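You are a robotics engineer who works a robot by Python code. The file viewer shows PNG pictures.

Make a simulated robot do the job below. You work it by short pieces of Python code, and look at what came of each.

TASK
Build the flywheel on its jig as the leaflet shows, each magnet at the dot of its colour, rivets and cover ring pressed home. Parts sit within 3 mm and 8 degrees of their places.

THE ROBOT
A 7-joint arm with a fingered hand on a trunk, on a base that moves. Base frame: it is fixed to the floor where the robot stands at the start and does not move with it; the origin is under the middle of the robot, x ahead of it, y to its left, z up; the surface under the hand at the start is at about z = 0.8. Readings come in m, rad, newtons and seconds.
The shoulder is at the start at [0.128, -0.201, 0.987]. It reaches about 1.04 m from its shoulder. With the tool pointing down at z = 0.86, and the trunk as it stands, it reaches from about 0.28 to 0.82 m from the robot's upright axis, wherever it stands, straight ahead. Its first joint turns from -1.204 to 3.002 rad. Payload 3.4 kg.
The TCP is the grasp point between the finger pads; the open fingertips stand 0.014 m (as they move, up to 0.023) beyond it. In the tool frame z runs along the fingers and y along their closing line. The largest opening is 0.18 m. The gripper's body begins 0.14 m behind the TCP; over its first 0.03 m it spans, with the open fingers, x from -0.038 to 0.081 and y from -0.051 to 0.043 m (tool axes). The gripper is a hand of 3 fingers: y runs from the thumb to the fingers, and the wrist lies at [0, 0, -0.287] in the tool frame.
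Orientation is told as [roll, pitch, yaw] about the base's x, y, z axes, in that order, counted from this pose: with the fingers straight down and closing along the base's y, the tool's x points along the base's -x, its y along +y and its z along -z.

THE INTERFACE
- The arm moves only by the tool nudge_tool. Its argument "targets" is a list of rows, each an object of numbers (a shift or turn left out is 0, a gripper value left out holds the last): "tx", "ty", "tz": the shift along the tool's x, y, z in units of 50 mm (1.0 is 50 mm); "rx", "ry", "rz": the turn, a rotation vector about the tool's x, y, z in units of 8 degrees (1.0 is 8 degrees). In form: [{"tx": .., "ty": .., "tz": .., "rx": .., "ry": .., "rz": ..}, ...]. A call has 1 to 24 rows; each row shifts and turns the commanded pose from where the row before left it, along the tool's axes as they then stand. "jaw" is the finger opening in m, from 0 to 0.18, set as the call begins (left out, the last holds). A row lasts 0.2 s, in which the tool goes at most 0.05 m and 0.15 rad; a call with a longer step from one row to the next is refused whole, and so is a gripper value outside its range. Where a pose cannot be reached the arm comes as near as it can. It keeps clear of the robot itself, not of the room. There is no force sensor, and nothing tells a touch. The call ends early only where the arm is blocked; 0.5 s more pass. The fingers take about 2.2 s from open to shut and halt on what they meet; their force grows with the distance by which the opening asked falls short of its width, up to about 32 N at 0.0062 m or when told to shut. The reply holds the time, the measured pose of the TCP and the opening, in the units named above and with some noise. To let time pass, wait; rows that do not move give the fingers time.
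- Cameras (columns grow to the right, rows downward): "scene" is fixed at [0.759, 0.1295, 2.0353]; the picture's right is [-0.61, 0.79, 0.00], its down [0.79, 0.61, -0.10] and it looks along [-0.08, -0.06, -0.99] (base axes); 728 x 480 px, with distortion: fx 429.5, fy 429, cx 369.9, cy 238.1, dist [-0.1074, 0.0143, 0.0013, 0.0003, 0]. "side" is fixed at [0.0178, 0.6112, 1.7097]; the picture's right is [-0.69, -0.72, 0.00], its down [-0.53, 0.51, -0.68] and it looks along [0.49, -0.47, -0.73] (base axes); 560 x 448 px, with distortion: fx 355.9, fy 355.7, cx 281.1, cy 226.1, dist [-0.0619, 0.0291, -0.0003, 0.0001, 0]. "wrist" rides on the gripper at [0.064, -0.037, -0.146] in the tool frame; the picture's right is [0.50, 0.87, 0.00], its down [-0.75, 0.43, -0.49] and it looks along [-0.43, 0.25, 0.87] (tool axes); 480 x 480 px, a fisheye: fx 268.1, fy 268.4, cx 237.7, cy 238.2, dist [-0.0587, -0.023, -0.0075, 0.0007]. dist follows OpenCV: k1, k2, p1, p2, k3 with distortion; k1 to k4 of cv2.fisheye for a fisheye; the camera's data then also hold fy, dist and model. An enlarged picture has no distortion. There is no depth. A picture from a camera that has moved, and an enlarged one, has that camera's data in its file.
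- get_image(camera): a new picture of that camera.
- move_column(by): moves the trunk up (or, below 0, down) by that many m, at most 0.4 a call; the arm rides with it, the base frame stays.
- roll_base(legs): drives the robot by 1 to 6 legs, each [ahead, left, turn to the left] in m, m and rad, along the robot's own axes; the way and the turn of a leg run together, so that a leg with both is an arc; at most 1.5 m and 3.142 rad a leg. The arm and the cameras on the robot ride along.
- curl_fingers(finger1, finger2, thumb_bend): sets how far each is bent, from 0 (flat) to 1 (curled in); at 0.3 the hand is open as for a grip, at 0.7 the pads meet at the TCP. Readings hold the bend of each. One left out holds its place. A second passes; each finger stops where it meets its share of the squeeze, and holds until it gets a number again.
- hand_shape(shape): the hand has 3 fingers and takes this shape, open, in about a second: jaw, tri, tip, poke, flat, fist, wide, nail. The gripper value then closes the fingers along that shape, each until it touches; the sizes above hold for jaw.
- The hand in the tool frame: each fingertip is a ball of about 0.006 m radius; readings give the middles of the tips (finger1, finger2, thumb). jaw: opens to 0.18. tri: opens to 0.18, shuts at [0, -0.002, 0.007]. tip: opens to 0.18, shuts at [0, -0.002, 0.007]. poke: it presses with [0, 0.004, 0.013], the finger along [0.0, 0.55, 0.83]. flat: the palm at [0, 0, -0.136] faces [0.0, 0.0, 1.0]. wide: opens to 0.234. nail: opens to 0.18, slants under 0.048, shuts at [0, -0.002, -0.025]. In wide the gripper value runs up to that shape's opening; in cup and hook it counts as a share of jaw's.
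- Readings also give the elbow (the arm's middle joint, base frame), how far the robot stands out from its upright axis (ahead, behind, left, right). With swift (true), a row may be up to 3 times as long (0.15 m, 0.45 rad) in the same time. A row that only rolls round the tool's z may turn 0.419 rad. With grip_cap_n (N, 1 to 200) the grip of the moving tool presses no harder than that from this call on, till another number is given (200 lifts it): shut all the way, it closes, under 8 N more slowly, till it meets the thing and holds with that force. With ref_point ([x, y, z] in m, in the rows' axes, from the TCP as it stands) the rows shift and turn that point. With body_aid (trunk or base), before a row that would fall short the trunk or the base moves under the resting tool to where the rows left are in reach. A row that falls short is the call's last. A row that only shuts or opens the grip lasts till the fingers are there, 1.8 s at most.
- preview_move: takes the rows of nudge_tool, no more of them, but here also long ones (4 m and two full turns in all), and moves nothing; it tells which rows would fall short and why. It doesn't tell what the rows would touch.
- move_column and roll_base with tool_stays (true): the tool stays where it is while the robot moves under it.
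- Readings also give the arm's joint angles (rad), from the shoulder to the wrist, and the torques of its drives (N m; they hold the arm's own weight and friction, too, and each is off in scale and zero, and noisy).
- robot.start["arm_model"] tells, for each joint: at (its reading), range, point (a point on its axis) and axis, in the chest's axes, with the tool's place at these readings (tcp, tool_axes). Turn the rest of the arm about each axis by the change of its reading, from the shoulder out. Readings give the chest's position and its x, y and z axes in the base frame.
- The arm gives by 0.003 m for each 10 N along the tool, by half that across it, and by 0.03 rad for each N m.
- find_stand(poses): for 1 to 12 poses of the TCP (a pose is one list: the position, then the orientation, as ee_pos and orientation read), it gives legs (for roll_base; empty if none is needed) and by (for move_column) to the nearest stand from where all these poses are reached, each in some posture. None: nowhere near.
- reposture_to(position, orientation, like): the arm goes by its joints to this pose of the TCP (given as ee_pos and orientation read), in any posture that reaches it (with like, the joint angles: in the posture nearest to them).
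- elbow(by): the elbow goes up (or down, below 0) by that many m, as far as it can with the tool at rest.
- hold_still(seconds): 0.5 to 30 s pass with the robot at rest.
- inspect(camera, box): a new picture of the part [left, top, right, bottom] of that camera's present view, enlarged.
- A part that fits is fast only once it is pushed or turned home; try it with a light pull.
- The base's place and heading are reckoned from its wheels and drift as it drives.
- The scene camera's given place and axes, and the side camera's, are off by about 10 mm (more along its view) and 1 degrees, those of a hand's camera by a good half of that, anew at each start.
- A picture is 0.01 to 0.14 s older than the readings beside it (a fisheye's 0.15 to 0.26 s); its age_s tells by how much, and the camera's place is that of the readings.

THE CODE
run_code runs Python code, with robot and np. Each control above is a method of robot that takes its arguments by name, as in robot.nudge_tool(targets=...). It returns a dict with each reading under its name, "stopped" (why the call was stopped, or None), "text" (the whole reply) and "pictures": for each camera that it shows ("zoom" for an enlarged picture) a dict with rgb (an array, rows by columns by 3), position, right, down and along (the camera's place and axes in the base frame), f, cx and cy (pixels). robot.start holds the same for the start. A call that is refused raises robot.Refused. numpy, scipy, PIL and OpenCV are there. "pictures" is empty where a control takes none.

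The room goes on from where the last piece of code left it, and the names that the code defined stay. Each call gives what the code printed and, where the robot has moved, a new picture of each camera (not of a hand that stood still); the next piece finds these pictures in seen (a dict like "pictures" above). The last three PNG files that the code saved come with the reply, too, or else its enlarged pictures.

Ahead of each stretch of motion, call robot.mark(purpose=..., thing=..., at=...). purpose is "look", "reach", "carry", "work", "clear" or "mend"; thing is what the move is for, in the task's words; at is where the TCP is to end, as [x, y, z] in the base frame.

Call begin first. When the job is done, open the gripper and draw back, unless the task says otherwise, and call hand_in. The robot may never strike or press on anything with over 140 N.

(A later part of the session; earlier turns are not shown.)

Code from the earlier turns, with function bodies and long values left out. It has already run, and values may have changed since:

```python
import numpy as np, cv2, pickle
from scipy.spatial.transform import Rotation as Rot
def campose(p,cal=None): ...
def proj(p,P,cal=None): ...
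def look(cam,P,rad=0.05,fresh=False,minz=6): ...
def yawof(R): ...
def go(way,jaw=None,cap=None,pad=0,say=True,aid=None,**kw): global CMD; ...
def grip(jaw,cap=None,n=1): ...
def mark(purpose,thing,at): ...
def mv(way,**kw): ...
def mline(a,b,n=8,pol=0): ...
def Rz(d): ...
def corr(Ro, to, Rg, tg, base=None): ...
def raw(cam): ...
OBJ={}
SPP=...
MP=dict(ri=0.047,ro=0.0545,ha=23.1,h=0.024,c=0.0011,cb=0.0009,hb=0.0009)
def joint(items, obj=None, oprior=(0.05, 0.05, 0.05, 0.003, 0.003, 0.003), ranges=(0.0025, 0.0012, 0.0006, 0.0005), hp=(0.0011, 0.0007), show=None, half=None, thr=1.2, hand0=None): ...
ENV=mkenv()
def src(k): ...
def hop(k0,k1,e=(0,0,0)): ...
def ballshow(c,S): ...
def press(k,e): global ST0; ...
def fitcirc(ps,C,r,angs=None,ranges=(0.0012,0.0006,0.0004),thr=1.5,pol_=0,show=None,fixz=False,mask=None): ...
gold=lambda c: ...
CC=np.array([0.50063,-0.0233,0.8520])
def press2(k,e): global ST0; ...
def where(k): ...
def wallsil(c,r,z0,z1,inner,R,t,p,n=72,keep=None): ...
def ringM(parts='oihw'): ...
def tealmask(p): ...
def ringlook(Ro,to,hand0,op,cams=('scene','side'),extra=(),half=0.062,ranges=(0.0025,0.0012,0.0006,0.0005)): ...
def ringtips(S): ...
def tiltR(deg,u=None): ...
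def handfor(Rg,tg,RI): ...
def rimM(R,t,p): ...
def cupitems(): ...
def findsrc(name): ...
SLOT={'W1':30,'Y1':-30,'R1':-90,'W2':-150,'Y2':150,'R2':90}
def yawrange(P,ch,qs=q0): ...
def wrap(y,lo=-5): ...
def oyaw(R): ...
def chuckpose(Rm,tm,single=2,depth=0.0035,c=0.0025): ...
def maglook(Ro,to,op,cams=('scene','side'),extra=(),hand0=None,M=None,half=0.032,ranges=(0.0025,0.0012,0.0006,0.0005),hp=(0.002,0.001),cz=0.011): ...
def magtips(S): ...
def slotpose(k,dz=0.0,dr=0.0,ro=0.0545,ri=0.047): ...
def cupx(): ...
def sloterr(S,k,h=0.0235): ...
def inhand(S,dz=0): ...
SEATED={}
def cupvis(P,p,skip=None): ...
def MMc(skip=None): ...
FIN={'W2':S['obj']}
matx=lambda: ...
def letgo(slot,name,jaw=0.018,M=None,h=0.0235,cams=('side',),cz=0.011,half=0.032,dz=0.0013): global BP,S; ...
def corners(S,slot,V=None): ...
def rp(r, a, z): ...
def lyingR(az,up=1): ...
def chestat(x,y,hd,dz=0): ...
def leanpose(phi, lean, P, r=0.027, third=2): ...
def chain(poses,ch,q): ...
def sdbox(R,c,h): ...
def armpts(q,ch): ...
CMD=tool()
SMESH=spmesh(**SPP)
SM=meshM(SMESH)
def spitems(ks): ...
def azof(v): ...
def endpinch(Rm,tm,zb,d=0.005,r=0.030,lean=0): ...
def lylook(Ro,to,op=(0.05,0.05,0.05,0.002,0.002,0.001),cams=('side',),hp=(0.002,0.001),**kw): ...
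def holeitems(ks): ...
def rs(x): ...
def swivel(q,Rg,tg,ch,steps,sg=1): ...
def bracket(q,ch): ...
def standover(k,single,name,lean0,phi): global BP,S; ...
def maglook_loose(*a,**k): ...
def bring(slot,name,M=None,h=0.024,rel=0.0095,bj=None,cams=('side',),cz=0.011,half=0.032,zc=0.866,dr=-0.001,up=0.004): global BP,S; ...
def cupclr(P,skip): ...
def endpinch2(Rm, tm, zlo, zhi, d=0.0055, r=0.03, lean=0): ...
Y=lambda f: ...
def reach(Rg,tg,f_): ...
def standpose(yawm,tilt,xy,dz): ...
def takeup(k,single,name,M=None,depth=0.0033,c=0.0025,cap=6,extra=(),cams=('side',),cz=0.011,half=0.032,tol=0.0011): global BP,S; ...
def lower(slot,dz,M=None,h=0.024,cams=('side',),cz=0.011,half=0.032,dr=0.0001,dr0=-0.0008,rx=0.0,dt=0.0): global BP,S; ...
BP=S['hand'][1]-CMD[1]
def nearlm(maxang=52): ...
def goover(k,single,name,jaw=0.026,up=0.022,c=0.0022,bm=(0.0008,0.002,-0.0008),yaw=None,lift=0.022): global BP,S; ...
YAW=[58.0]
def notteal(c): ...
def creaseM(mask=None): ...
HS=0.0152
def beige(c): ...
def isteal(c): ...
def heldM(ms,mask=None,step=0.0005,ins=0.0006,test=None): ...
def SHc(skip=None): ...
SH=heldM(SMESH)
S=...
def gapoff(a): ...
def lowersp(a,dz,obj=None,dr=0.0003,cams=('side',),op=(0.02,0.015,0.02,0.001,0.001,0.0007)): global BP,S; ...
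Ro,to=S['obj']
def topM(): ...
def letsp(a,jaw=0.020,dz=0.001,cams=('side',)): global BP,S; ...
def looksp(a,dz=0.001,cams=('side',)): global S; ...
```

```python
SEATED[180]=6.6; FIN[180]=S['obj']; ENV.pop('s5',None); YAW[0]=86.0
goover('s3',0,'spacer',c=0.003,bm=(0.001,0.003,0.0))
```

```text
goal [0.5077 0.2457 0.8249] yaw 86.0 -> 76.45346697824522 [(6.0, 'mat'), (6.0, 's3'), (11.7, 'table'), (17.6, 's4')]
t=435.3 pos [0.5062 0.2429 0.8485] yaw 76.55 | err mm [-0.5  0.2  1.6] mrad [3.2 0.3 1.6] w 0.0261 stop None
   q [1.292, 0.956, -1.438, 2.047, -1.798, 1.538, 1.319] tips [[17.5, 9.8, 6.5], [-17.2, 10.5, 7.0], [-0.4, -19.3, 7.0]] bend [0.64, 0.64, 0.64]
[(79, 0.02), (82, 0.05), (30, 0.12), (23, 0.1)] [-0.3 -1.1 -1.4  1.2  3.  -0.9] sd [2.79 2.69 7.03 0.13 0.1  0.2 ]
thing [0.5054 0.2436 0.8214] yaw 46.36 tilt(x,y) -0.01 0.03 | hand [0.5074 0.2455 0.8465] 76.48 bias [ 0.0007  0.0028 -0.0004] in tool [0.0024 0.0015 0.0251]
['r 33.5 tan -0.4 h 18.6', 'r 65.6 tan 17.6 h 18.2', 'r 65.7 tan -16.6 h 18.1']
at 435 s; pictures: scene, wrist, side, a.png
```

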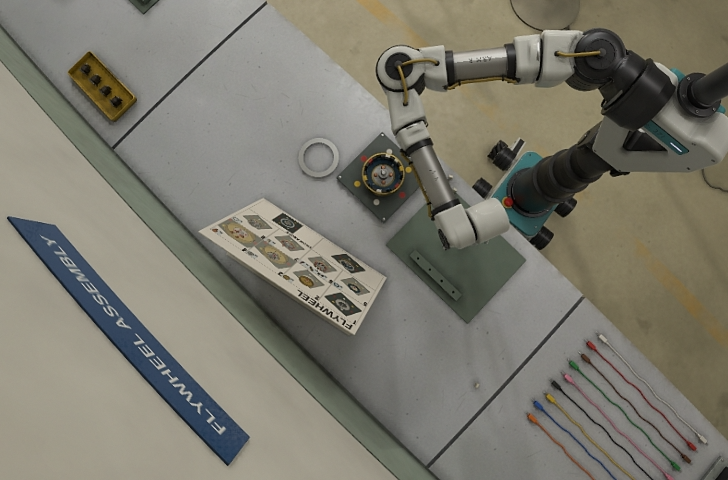

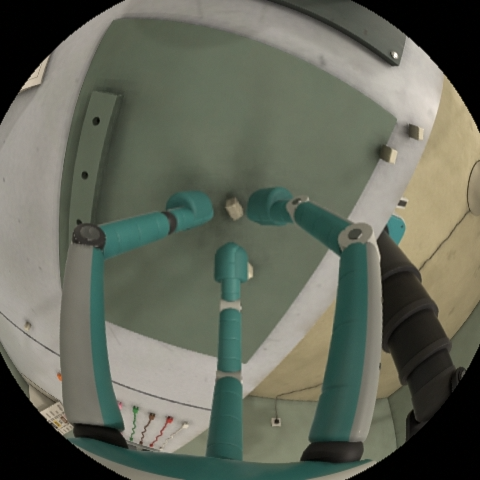

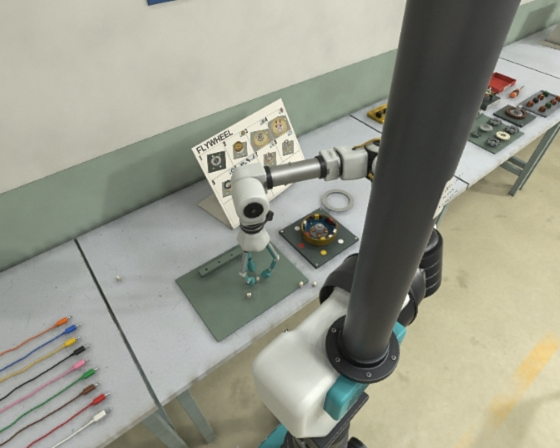

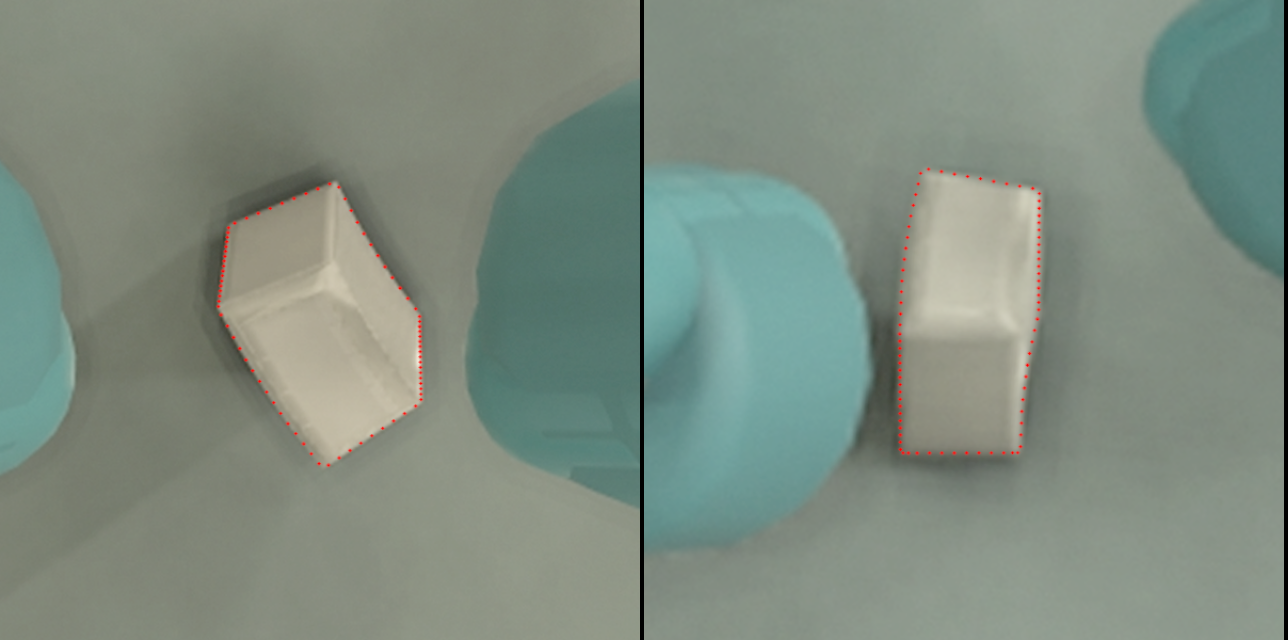

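```python
def takesp(k,single,c,depth=0.0038,cap=5,cams=('side',),tol=(0.0015,0.0011,0.0016)):
    global BP,S
    OBJ[k]=(Rz(oyaw(S['obj'][0])),S['obj'][1].copy()); BP=S['hand'][1]-CMD[1]; ref=yawof(CMD[0])
    Rg,tg,y=chuckpose(*OBJ[k],single=single,depth=depth,c=c)
    mark('reach','spacer',tg)
    mv([(tg+[0,0,0.012],Rg,0.5),(tg,Rg,0.3)],pad=2,say=False)
    S=maglook(*OBJ[k],(0.002,0.002,0.005,0.0003,0.0003,0.0002),cams=cams,extra=nearlm,hand0=CMD[1]+BP,M=SM,cz=0.007,half=0.02,hp=(0.002,0.0012))
    Rg,tg,y=chuckpose(Rz(oyaw(S['obj'][0])),S['obj'][1],single=single,depth=depth,c=c)
    e=S['hand'][1]-tg; el=OBJ[k][0].T@e; print('arrival error (rad,tan,z)',np.round(el*1000,1)); BP=S['hand'][1]-CMD[1]
    if (np.abs(el)>np.array(tol)).any(): go([(CMD[1]-e*[0.9,0.9,0.6],CMD[0],0.1)],say=False); print('corrected')
    grip(0.0,cap=cap,n=3)
    heldfit(OBJ[k][0],OBJ[k][1]+[0,0,0.0004],cams,nearlm,SH); print('tilt',np.round(np.degrees(Rot.from_matrix(OBJ[k][0].T@S['obj'][0]).as_rotvec()),1))
def heldfit(Ro,to,cams,extra,M,op=(0.06,0.06,0.06,0.002,0.002,0.0006)):
    # try a few starts, keep the one with most well-fitting edge points
    global S
    for c in ('wrist',)+tuple(cams): raw(c)
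    cen=to-Ro[:,2]*0.007; ps=[look('wrist',cen,0.02)]+[look(c,cen,0.02) for c in cams]; ex=list(extra()); best=None
    S0=joint(ex,None,hp=(0.002,0.001),hand0=CMD[1]+BP) if ex else None; h0=CMD[1]+BP if S0 is None else S0['hand'][1]
    for dx,dy in [(0,0),(0.0017,0),(-0.0017,0),(0.0034,0),(-0.0034,0),(0,0.0015),(0,-0.0015)]:
        R1=Ro@Rot.from_rotvec([-dy/0.025,dx/0.025,0]).as_matrix()
        try: S1=joint([(p,M,'obj') if i==0 else (p,M,'obj',0.0003) for i,p in enumerate(ps)]+ex,(R1,to+Ro@[dx,dy,0]),oprior=op,hp=(0.002,0.0007),hand0=h0,ranges=(0.0015,0.001,0.0006,0.0005))
        except Exception as err: continue
        sc=sum(n*np.exp(-(r or 9)/0.08) for n,r in S1['fit'][:len(ps)])
        if best is None or sc>best[0]: best=(sc,S1)
    S=maglook(*best[1]['obj'],op,cams=cams,extra=extra,hand0=h0,M=M,cz=0.007,half=0.018,ranges=(0.0008,0.0005),hp=(0.002,0.0007)); magtips(S)
takesp('s3',0,0.003)
```

```text
[(79, 0.02), (82, 0.06), (30, 0.1), (30, 0.1), (30, 0.14)] [-1.5 -1.4 -0.6  1.   3.3 -0.3] sd [1.93 1.9  4.1  0.09 0.09 0.15]
thing [0.5055 0.2435 0.8213] yaw 46.37 tilt(x,y) -0.03 -0.00 | hand [0.5077 0.2456 0.8268] 76.55 bias [0.0006 0.0027 0.0018] in tool [0.0025 0.0016 0.0054]
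arrival error (rad,tan,z) [-0.2  0.1  2.2]
corrected
t=438.5 pos [0.5066 0.2425 0.8253] yaw 76.55 | err mm [-0.7 -0.5  1.6] mrad [3.6 2.2 3.4] w 0.006 stop None
   q [1.255, 0.951, -1.454, 2.028, -1.836, 1.504, 1.311] tips [[9.0, 4.0, 7.0], [-7.2, 3.2, 7.1], [0.0, -7.3, 6.9]] bend [0.69, 0.69, 0.69]
[(28, 0.15), (25, 0.14), (30, 0.13), (30, 0.09), (30, 0.1), (30, 0.14)] [-2.7 -2.2 -1.5  1.3  3.4 -1.9] sd [12.21 12.14 20.2   0.13  0.15  0.23]
thing [0.507  0.2432 0.8219] yaw 49.33 tilt(x,y) 8.23 -2.45 | hand [0.5078 0.2456 0.8233] 76.49 bias [ 0.0005  0.0027 -0.0004] in tool [0.0026 0.0002 0.0013]
['r 43.7 tan -0.4 h -6.1', 'r 58.8 tan 6.3 h -6.2', 'r 57.1 tan -6.2 h -4.4']
tilt [7.8 3.7 3. ]
at 439 s; pictures: scene, wrist, side, a.png
```

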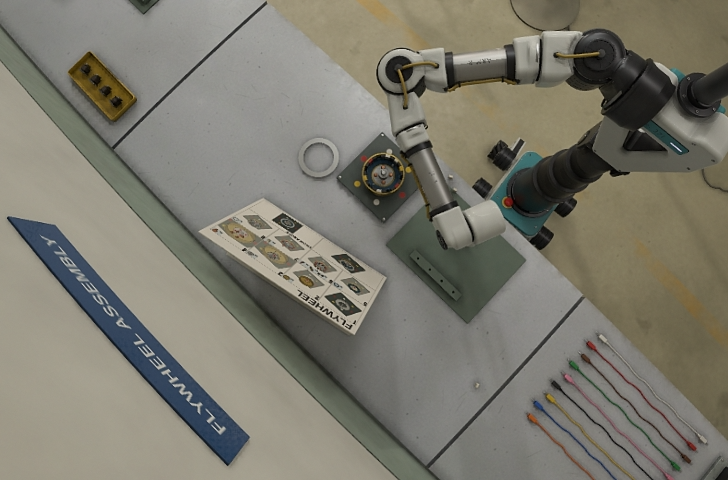

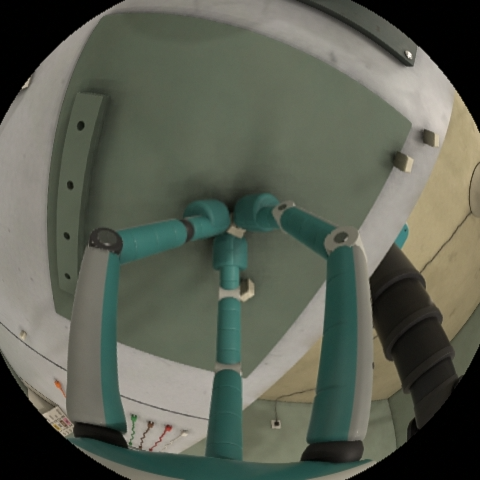

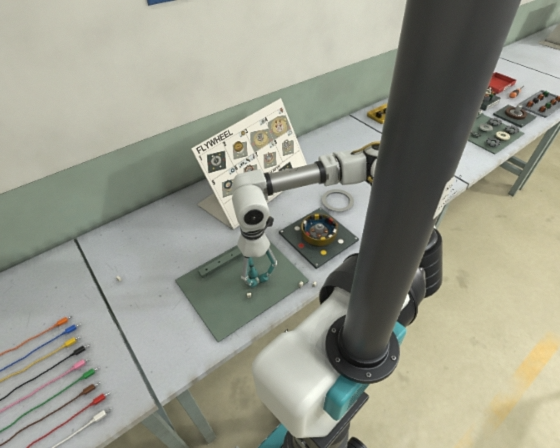

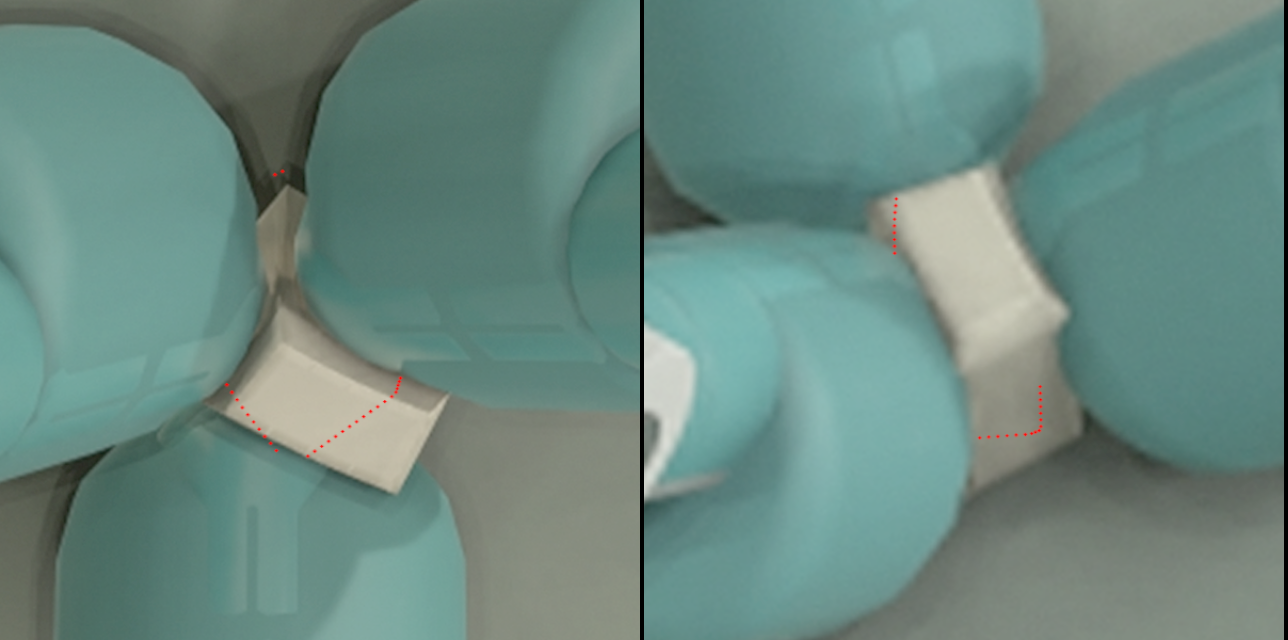

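```python
import inspect
print(OBJ['s3'][1], oyaw(OBJ['s3'][0]), SPP)
res=[]
for yw in (65,77,90):
    try:
        heldfit(Rz(yw),OBJ['s3'][1]+[0,0,0.0004],('side',),nearlm,SH)
        res.append(S); print('start',yw,'->',oyaw(S['obj'][0]),np.round(S['obj'][1],4),S['fit'])
    except Exception as e: print(yw,e)
```

```text
[0.5054 0.2436 0.8214] 46.35532126077264 {'ri': 0.04700000000000001, 'ro': 0.0545, 'ha': 6.5, 'h': 0.0152, 'c': 0.0006000000000000001, 'cb': 0.0006500000000000001, 'hb': 0.001}
[(43, 0.02), (51, 0.07), (30, 0.12), (30, 0.11), (30, 0.1), (30, 0.13)] [-1.9 -0.3 -1.3  1.5  3.5 -1.9] sd [16.35 10.4  10.04  0.12  0.11  0.2 ]
thing [0.5034 0.2462 0.8212] yaw 76.57 tilt(x,y) -1.45 5.18 | hand [0.508  0.2457 0.8233] 76.51 bias [ 0.0007  0.0028 -0.0004] in tool [0.0006 0.0045 0.002 ]
['r 42.8 tan -0.3 h -5.7', 'r 59.0 tan -1.1 h -4.5', 'r 53.1 tan -11.6 h -5.4']
start 65 -> 76.46628567395108 [0.5034 0.2462 0.8212] [(43, 0.02), (51, 0.07), (30, 0.12), (30, 0.11), (30, 0.1), (30, 0.13)]
[(43, 0.02), (51, 0.07), (30, 0.11), (30, 0.1), (30, 0.11), (30, 0.12)] [-1.6 -0.4 -1.3  1.5  3.6 -1.9] sd [16.55 10.4  10.03  0.12  0.11  0.2 ]
thing [0.5034 0.2462 0.8212] yaw 76.64 tilt(x,y) -1.40 5.20 | hand [0.508  0.2457 0.8232] 76.50 bias [ 0.0007  0.0028 -0.0004] in tool [0.0006 0.0045 0.002 ]
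['r 42.8 tan -0.3 h -5.7', 'r 59.0 tan -1.1 h -4.5', 'r 53.1 tan -11.6 h -5.4']
start 77 -> 76.52925629883605 [0.5034 0.2462 0.8212] [(43, 0.02), (51, 0.07), (30, 0.11), (30, 0.1), (30, 0.11), (30, 0.12)]
[(43, 0.02), (51, 0.07), (30, 0.12), (30, 0.1), (30, 0.1), (30, 0.13)] [-1.5 -0.4 -1.2  1.5  3.5 -2. ] sd [16.45 10.38 10.08  0.12  0.11  0.2 ]
thing [0.5034 0.2462 0.8212] yaw 76.64 tilt(x,y) -1.39 5.20 | hand [0.508  0.2457 0.8232] 76.51 bias [ 0.0007  0.0028 -0.0004] in tool [0.0006 0.0045 0.002 ]
['r 42.8 tan -0.3 h -5.7', 'r 59.0 tan -1.1 h -4.5', 'r 53.1 tan -11.6 h -5.4']
start 90 -> 76.53646265953726 [0.5034 0.2462 0.8212] [(43, 0.02), (51, 0.07), (30, 0.12), (30, 0.1), (30, 0.1), (30, 0.13)]
at 439 s; pictures: a.png
```

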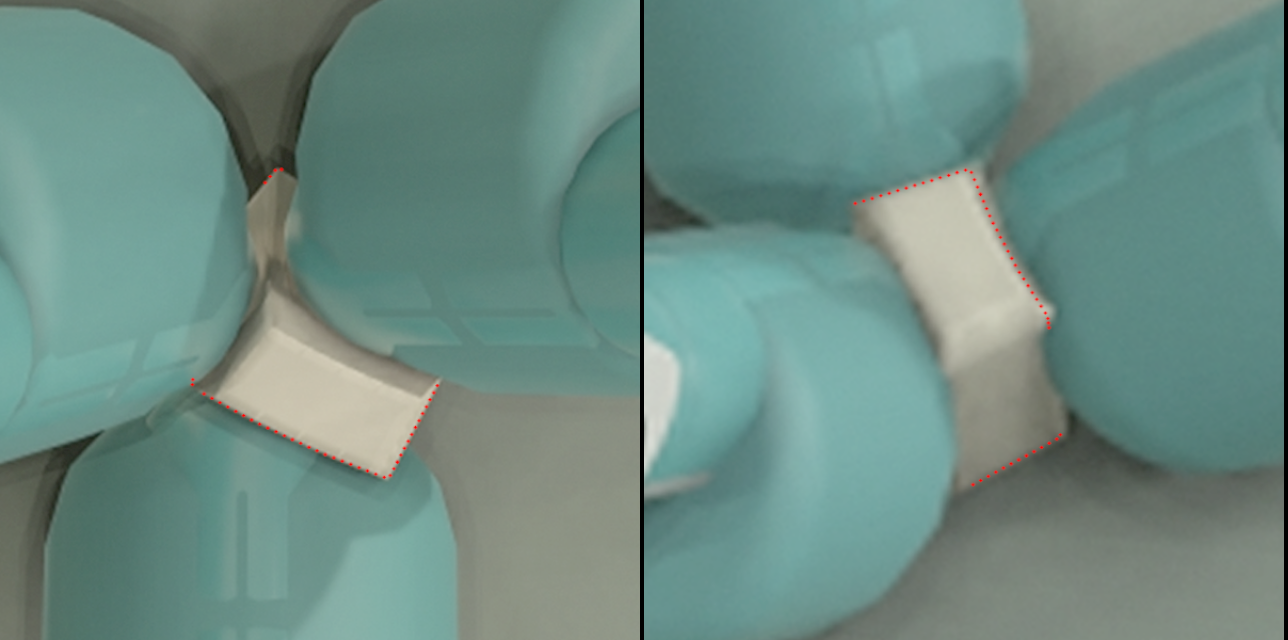

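```python
bring(60,'spacer',M=SHc(),h=HS,cz=0.007,half=0.02,up=0.0055,dr=-0.0005,rel=0.012,bj=(0.0003,0.0023,-0.0003))
```

```text
t=441.1 pos [0.534  0.0117 0.8746] yaw 53.91 | err mm [ 0.5 -1.4 -0.2] mrad [-1.5  0.4 -0.2] w 0.0061 stop None
   q [1.229, 1.442, -1.335, 1.801, -1.571, 1.396, 0.977] tips [[7.9, 4.9, 6.6], [-8.0, 4.8, 5.9], [0.4, -5.4, 6.7]] bend [0.69, 0.69, 0.69]
[(42, 0.03), (54, 0.16), (72, 0.06), (30, 0.07), (30, 0.08), (25, 0.07), (19, 0.16)] [ 0.5  2.7 -2.2  0.3  2.4 -0.6] sd [21.09 16.34 10.64  0.08  0.09  0.09]
thing [0.5298 0.0164 0.8713] yaw 54.84 tilt(x,y) 1.38 -1.52 | hand [0.5339 0.0137 0.8729] 53.83 bias [ 0.0004  0.0005 -0.0019] in tool [0.0004 0.0048 0.0018]
['r 43.6 tan 0.2 h -5.3', 'r 59.4 tan -0.1 h -3.4', 'r 51.9 tan -10.2 h -5.0']
slot 60 top (rad,tan,z) [-1.62 -0.78 19.32] bottom [-1.51 -0.25  4.13] rot (about rad,tan,z) [ 2.01 -0.43  0.78]
at 441 s; pictures: scene, wrist, side, a.png
```

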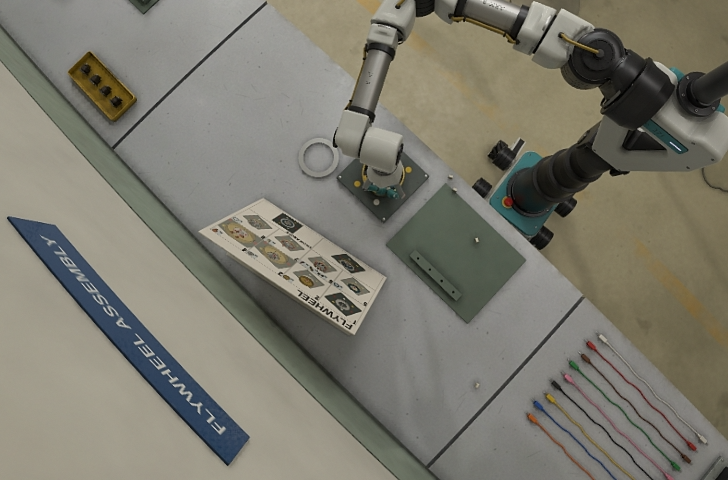

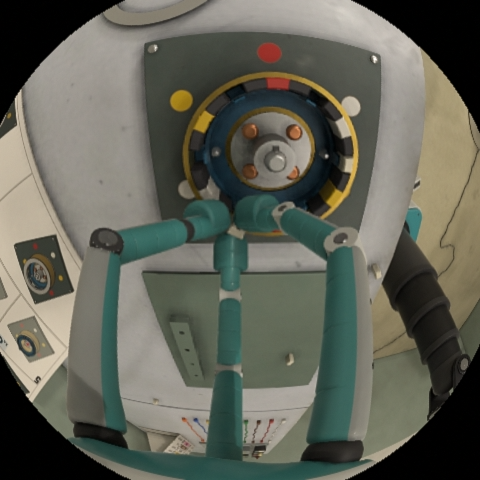

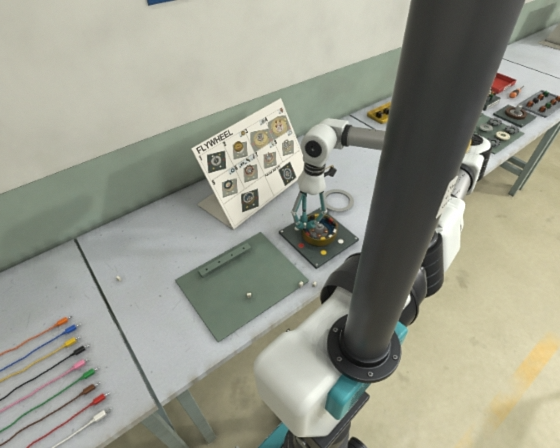

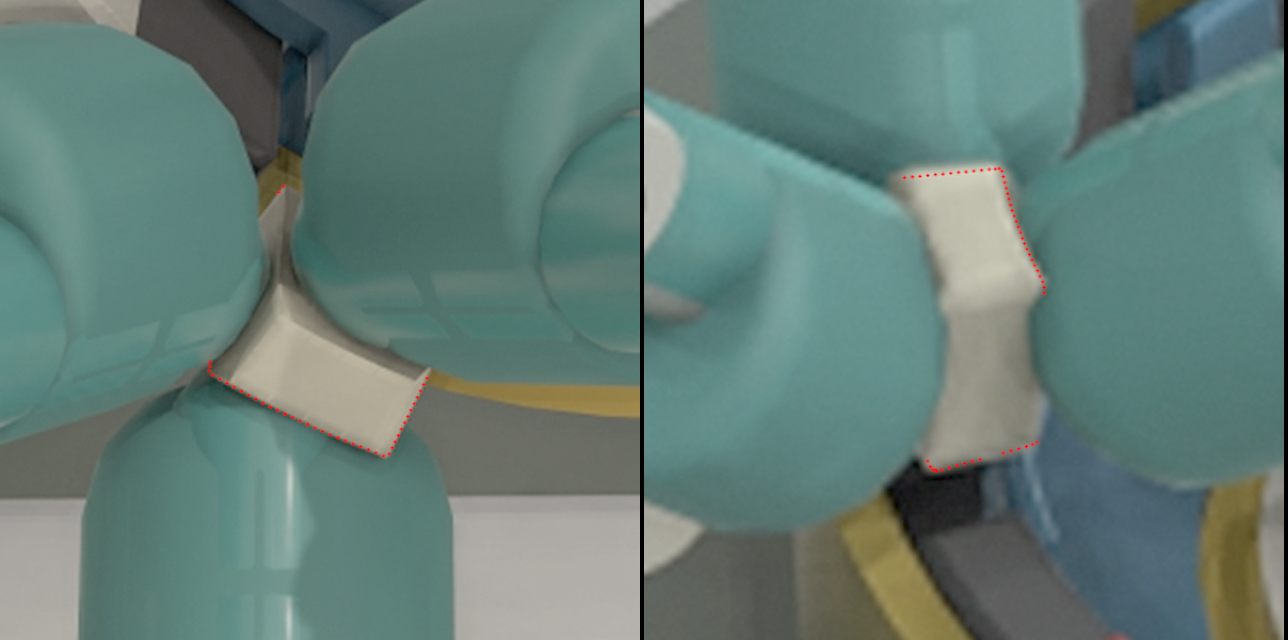

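```python
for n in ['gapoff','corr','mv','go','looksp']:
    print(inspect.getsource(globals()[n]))
print(gapoff(60))
```

```text
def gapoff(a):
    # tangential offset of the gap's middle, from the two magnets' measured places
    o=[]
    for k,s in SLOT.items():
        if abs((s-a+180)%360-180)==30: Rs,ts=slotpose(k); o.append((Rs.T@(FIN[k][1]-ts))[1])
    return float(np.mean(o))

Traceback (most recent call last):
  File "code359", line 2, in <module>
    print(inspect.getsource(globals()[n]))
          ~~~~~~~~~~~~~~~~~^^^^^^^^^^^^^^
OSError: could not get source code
at 441 s; pictures: none, as the robot has not moved
```

```python
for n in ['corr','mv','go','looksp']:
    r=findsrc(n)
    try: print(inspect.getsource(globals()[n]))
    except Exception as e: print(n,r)
print(gapoff(60), MP, SLOT)
for k in SLOT:
    Rs,ts=slotpose(k); print(k,SLOT[k],np.round(Rs.T@(FIN[k][1]-ts)*1000,2))
```

```text
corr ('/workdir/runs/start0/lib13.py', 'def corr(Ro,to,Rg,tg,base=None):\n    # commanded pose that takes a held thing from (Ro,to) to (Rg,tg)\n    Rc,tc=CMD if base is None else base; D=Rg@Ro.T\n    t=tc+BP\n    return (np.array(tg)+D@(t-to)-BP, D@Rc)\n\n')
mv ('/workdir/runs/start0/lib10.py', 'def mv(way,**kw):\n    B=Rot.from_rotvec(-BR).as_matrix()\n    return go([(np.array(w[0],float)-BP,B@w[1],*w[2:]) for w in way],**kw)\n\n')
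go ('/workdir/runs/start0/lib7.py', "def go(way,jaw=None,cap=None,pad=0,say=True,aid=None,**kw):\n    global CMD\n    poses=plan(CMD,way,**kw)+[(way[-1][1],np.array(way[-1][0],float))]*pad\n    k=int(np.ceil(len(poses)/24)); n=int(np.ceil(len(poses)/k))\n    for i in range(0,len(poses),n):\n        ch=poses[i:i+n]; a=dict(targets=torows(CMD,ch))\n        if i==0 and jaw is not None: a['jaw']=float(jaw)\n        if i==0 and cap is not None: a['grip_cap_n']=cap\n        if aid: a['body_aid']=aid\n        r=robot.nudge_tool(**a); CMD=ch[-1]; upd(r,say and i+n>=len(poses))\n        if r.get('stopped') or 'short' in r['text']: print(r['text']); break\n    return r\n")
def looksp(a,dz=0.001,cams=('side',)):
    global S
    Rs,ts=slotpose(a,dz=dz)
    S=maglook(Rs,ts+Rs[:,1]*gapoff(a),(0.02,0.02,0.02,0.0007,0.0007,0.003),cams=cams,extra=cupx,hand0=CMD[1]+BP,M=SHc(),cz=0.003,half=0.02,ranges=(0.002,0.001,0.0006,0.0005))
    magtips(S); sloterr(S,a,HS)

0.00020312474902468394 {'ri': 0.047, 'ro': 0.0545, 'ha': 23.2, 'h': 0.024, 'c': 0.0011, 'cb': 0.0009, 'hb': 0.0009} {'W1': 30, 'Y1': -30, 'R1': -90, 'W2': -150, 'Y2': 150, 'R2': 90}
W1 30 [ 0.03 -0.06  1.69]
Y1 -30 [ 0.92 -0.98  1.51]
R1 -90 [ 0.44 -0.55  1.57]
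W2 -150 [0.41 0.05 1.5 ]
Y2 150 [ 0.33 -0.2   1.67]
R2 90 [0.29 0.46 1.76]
at 441 s; pictures: none, as the robot has not moved
```

```python
lowersp(60,dz=0.0130)
```

```text
t=442.6 pos [0.5338 0.014  0.8674] yaw 53.44 | err mm [ 0.  -1.2 -1.3] mrad [5.2 0.6 3.9] w 0.0064 stop None
   q [1.222, 1.445, -1.337, 1.833, -1.607, 1.374, 1.019] tips [[8.2, 5.3, 5.8], [-8.0, 4.8, 5.9], [0.4, -5.4, 6.7]] bend [0.69, 0.69, 0.69]
[(43, 0.03), (46, 0.2), (71, 0.04), (30, 0.07), (30, 0.06), (28, 0.09), (22, 0.14)] [-0.1  2.4 -1.6  0.6  2.7  0.4] sd [13.9  11.04  8.81  0.07  0.08  0.1 ]
thing [0.5303 0.0195 0.8669] yaw 53.27 tilt(x,y) 0.14 -0.02 | hand [0.5342 0.0166 0.8681] 53.31 bias [ 0.0005  0.0013 -0.0006] in tool [0.0001 0.0049 0.0013]
['r 43.0 tan 0.5 h -5.1', 'r 59.2 tan -0.0 h -4.0', 'r 51.9 tan -10.2 h -5.6']
slot 60 top (rad,tan,z) [ 1.21  0.64 14.9 ] bottom [ 1.2   0.67 -0.3 ] rot (about rad,tan,z) [ 0.12  0.07 -0.78]
gap 0.00020312474902468394
at 443 s; pictures: scene, wrist, side, a.png
```

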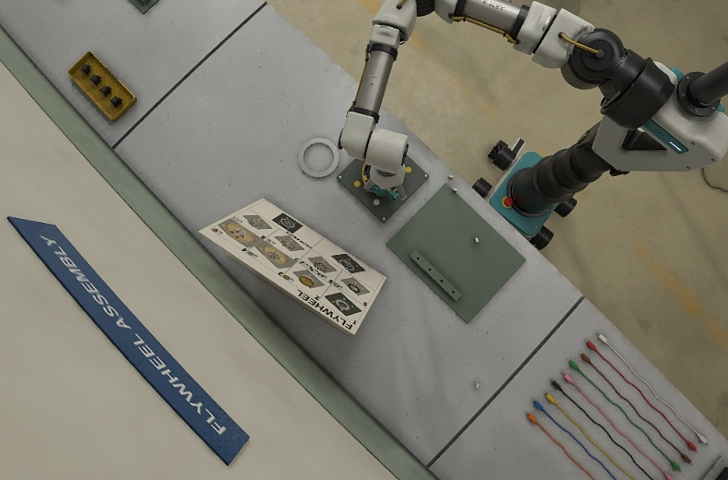

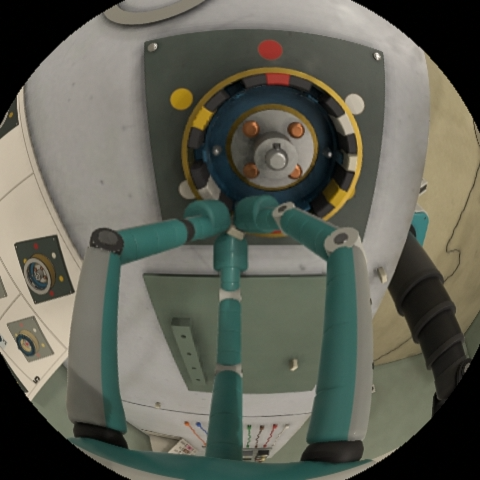

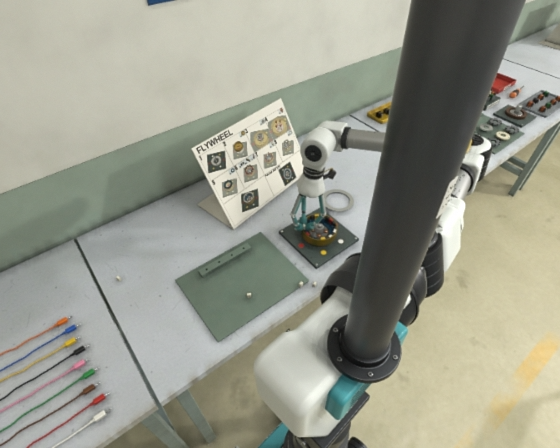

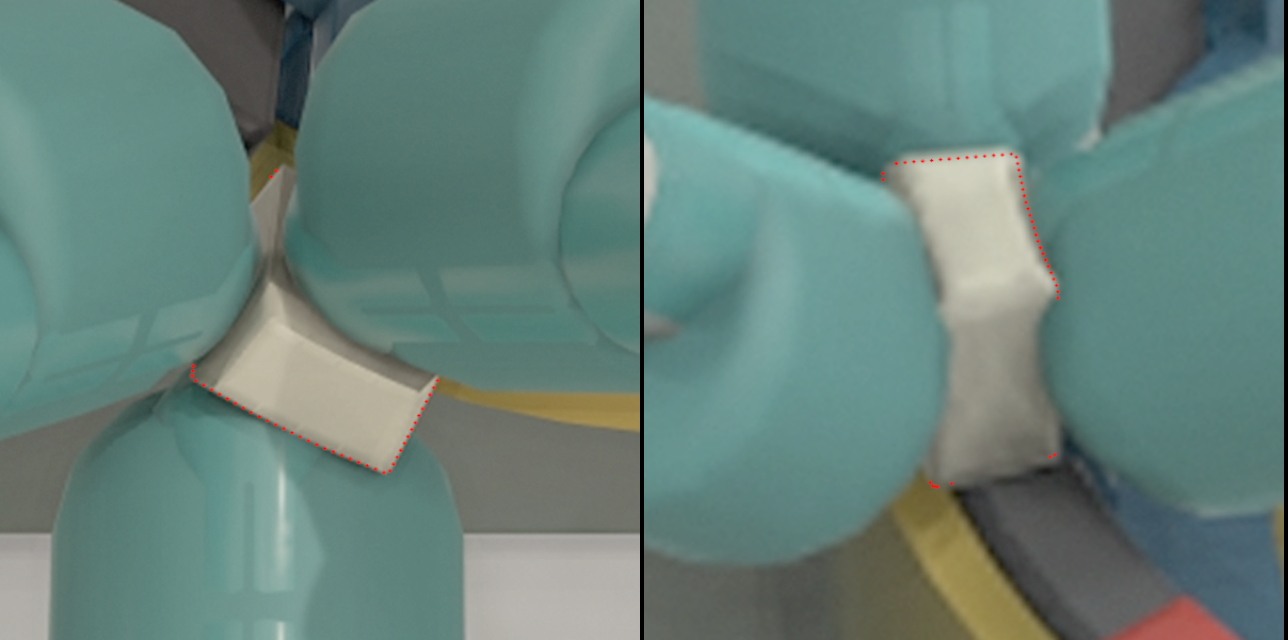

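```python
BP=S['hand'][1]-CMD[1]
Ro,to=S['obj']; Rs,ts=slotpose(60)
d_in=-Rs[:,0]*0.0015-Rs[:,1]*0.0004
go([(CMD[1]+d_in,CMD[0],0.05),(CMD[1]+d_in+[0,0,-0.0018],CMD[0],0.05)],pad=3,rnd=0.0005)
S=maglook(*inhand(S),(0.02,0.015,0.02,0.001,0.001,0.0007),cams=('side',),extra=cupx,hand0=CMD[1]+BP,M=SHc(),cz=0.005,half=0.018,ranges=(0.0015,0.001,0.0006,0.0005))
magtips(S); sloterr(S,60,HS)
```

```text
t=443.9 pos [0.5336 0.0129 0.8685] yaw 53.44 | err mm [ 0.4 -0.9  1.6] mrad [5.2 0.6 3.9] w 0.0071 stop None
   q [1.218, 1.447, -1.337, 1.831, -1.609, 1.367, 1.016] tips [[8.2, 5.3, 5.8], [-8.0, 4.8, 5.9], [0.0, -6.5, 5.9]] bend [0.69, 0.69, 0.69]
[(41, 0.03), (36, 0.12), (75, 0.04), (30, 0.07), (30, 0.07), (27, 0.1), (22, 0.08)] [-1.1  2.  -1.8  0.3  2.4 -1.1] sd [15.32 12.32  9.08  0.07  0.07  0.09]
thing [0.53   0.0187 0.865 ] yaw 53.32 tilt(x,y) -0.15 0.64 | hand [0.534  0.0155 0.8664] 53.30 bias [ 0.0008  0.0017 -0.0005] in tool [-0.0001  0.0051  0.0015]
['r 42.9 tan 0.3 h -5.0', 'r 59.0 tan -0.2 h -3.7', 'r 52.4 tan -11.5 h -4.7']
slot 60 top (rad,tan,z) [ 0.38  0.45 13.01] bottom [ 0.27  0.32 -2.19] rot (about rad,tan,z) [-0.5   0.43 -0.74]
at 444 s; pictures: scene, wrist, side, a.png
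```

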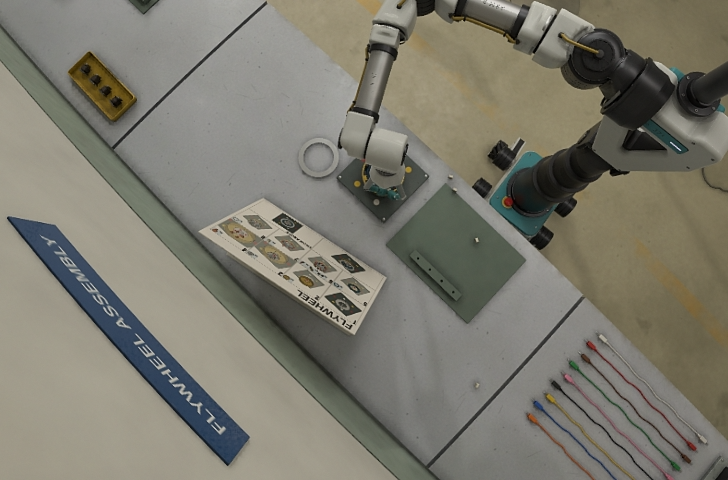

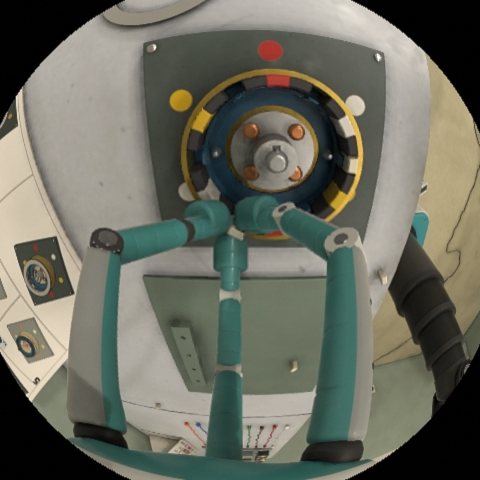

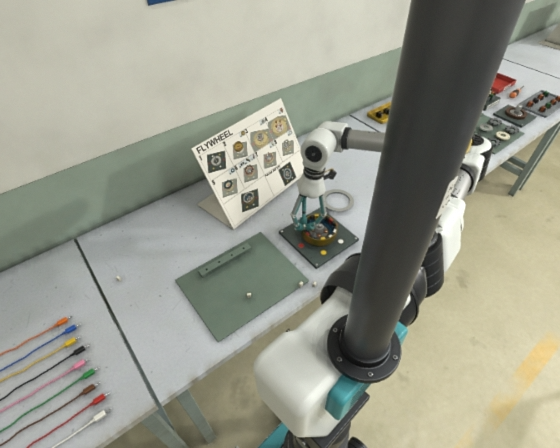

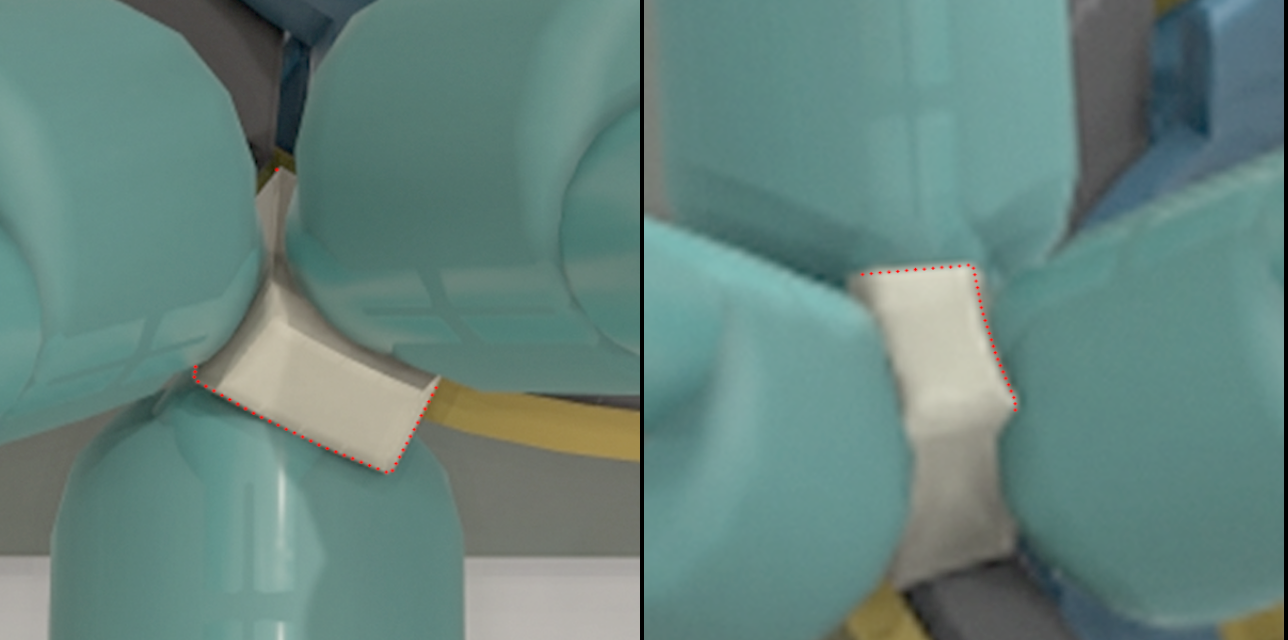

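```python
letsp(60)
```

```text
t=446.0 pos [0.5337 0.0127 0.8692] yaw 53.43 | err mm [ 0.5 -1.1  2.3] mrad [ 4.4 -3.8  3.6] w 0.0203 stop None
   q [1.22, 1.449, -1.337, 1.833, -1.609, 1.368, 1.018] tips [[13.9, 7.6, 7.0], [-13.9, 8.0, 7.1], [0.5, -18.2, 8.7]] bend [0.66, 0.66, 0.66]
[(40, 0.01), (38, 0.07), (76, 0.07), (30, 0.05), (30, 0.08), (26, 0.08), (19, 0.11), (10, 0.16)] [-0.2  2.4 -1.5  0.5  3.  -0.6] sd [12.22 12.18  8.92  0.07  0.07  0.09]
thing [0.5305 0.0176 0.8529] yaw 52.37 tilt(x,y) -0.23 -0.01 | hand [0.5341 0.0152 0.8677] 53.29 bias [0.0008 0.0014 0.0008] in tool [0.0015 0.0041 0.0148]
['r 37.8 tan 3.2 h 6.9', 'r 65.5 tan 4.0 h 8.9', 'r 56.2 tan -22.4 h 5.8']
slot 60 top (rad,tan,z) [-0.26 -0.66  0.9 ] bottom [ -0.22  -0.71 -14.3 ] rot (about rad,tan,z) [-0.18 -0.14 -1.69]
at 446 s; pictures: scene, wrist, side, a.png
```

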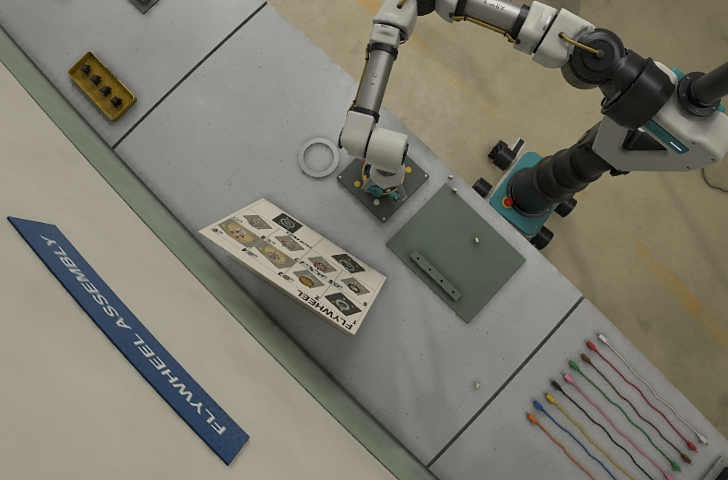

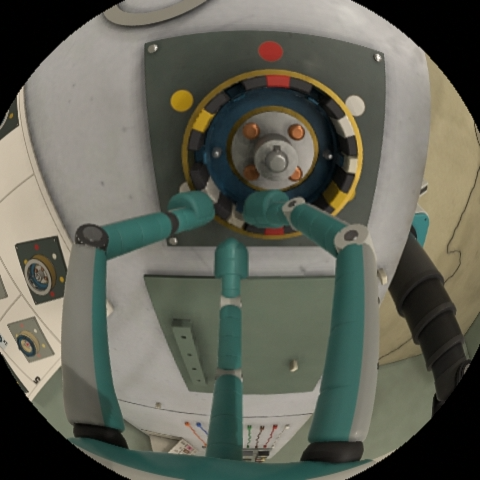

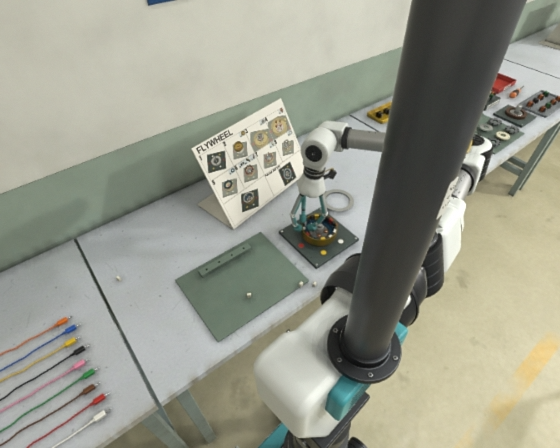

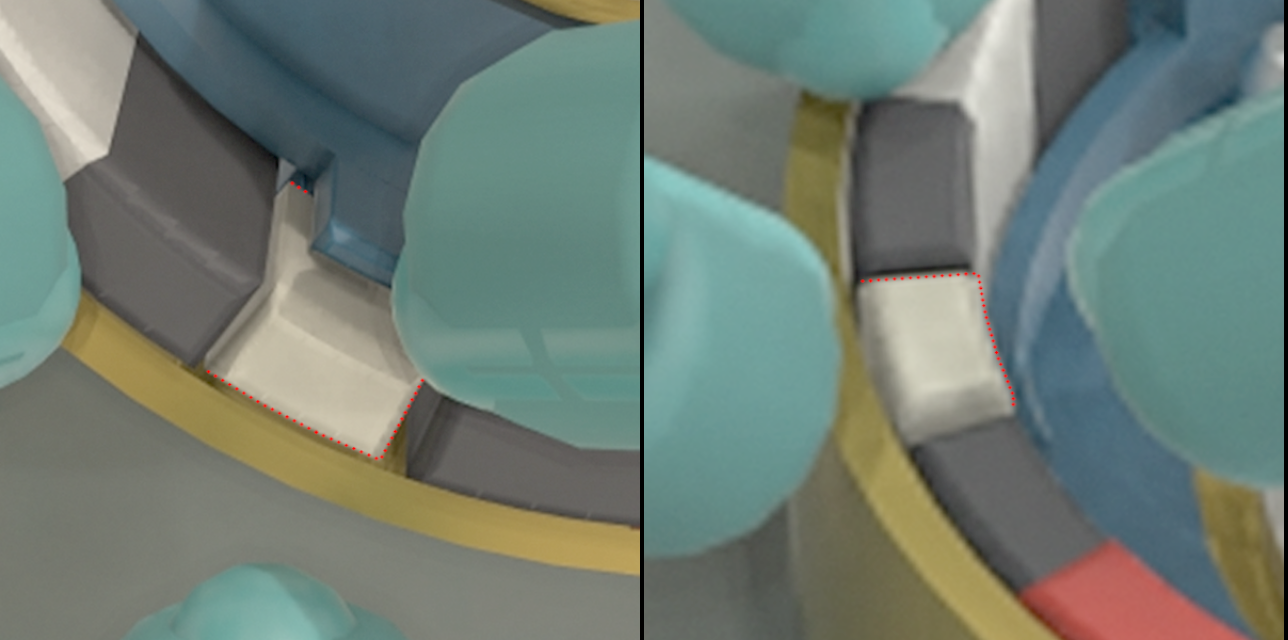

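```python
SEATED[60]=6.6; FIN[60]=S['obj']; ENV.pop('s3',None); YAW[0]=53.4
print(list(ENV))
goover('s4',2,'spacer',c=0.0012,bm=(0.001,0.003,0),yaw=239.5)
```

```text
['table', 'mat', 'rack', 'plate', 'floor', 'wall', 'flange', 'boss', 'spindle', 'pin0', 'pin1', 's4', 's1', 's2', 's6', 'h0', 'h1', 'leaf', 'h2', 'h3', 'cup']
goal [0.4819 0.297  0.8247] yaw 53.4 -> 239.52119081423126 [(5.7, 'mat'), (6.2, 's4'), (11.4, 'table'), (99.6, 'rack')]
t=452.5 pos [0.4801 0.2944 0.8467] yaw -120.32 | err mm [-0.8  0.4  0. ] mrad [4.6 1.9 2.8] w 0.0258 stop None
   q [1.351, 0.838, -1.52, 2.101, -1.796, 1.536, -1.346] tips [[17.2, 10.7, 7.0], [-15.5, 9.8, 7.6], [0.0, -18.2, 7.0]] bend [0.64, 0.64, 0.65]
[(79, 0.02), (45, 0.11), (30, 0.03), (30, 0.03), (30, 0.11), (30, 0.11), (30, 0.06)] [-2.3 -0.8 -5.8  0.7  2.4 -1.1] sd [2.82 2.63 6.73 0.1  0.08 0.22]
thing [0.4812 0.2975 0.8212] yaw -30.79 tilt(x,y) -0.02 -0.01 | hand [0.4806 0.2958 0.8462] -120.70 bias [-0.0003  0.0018 -0.0004] in tool [ 0.0017 -0.0004  0.025 ]
['r 63.8 tan 15.5 h 18.0', 'r 63.4 tan -17.2 h 17.4', 'r 33.0 tan -1.7 h 18.1']
at 453 s; pictures: scene, wrist, side, a.png
```

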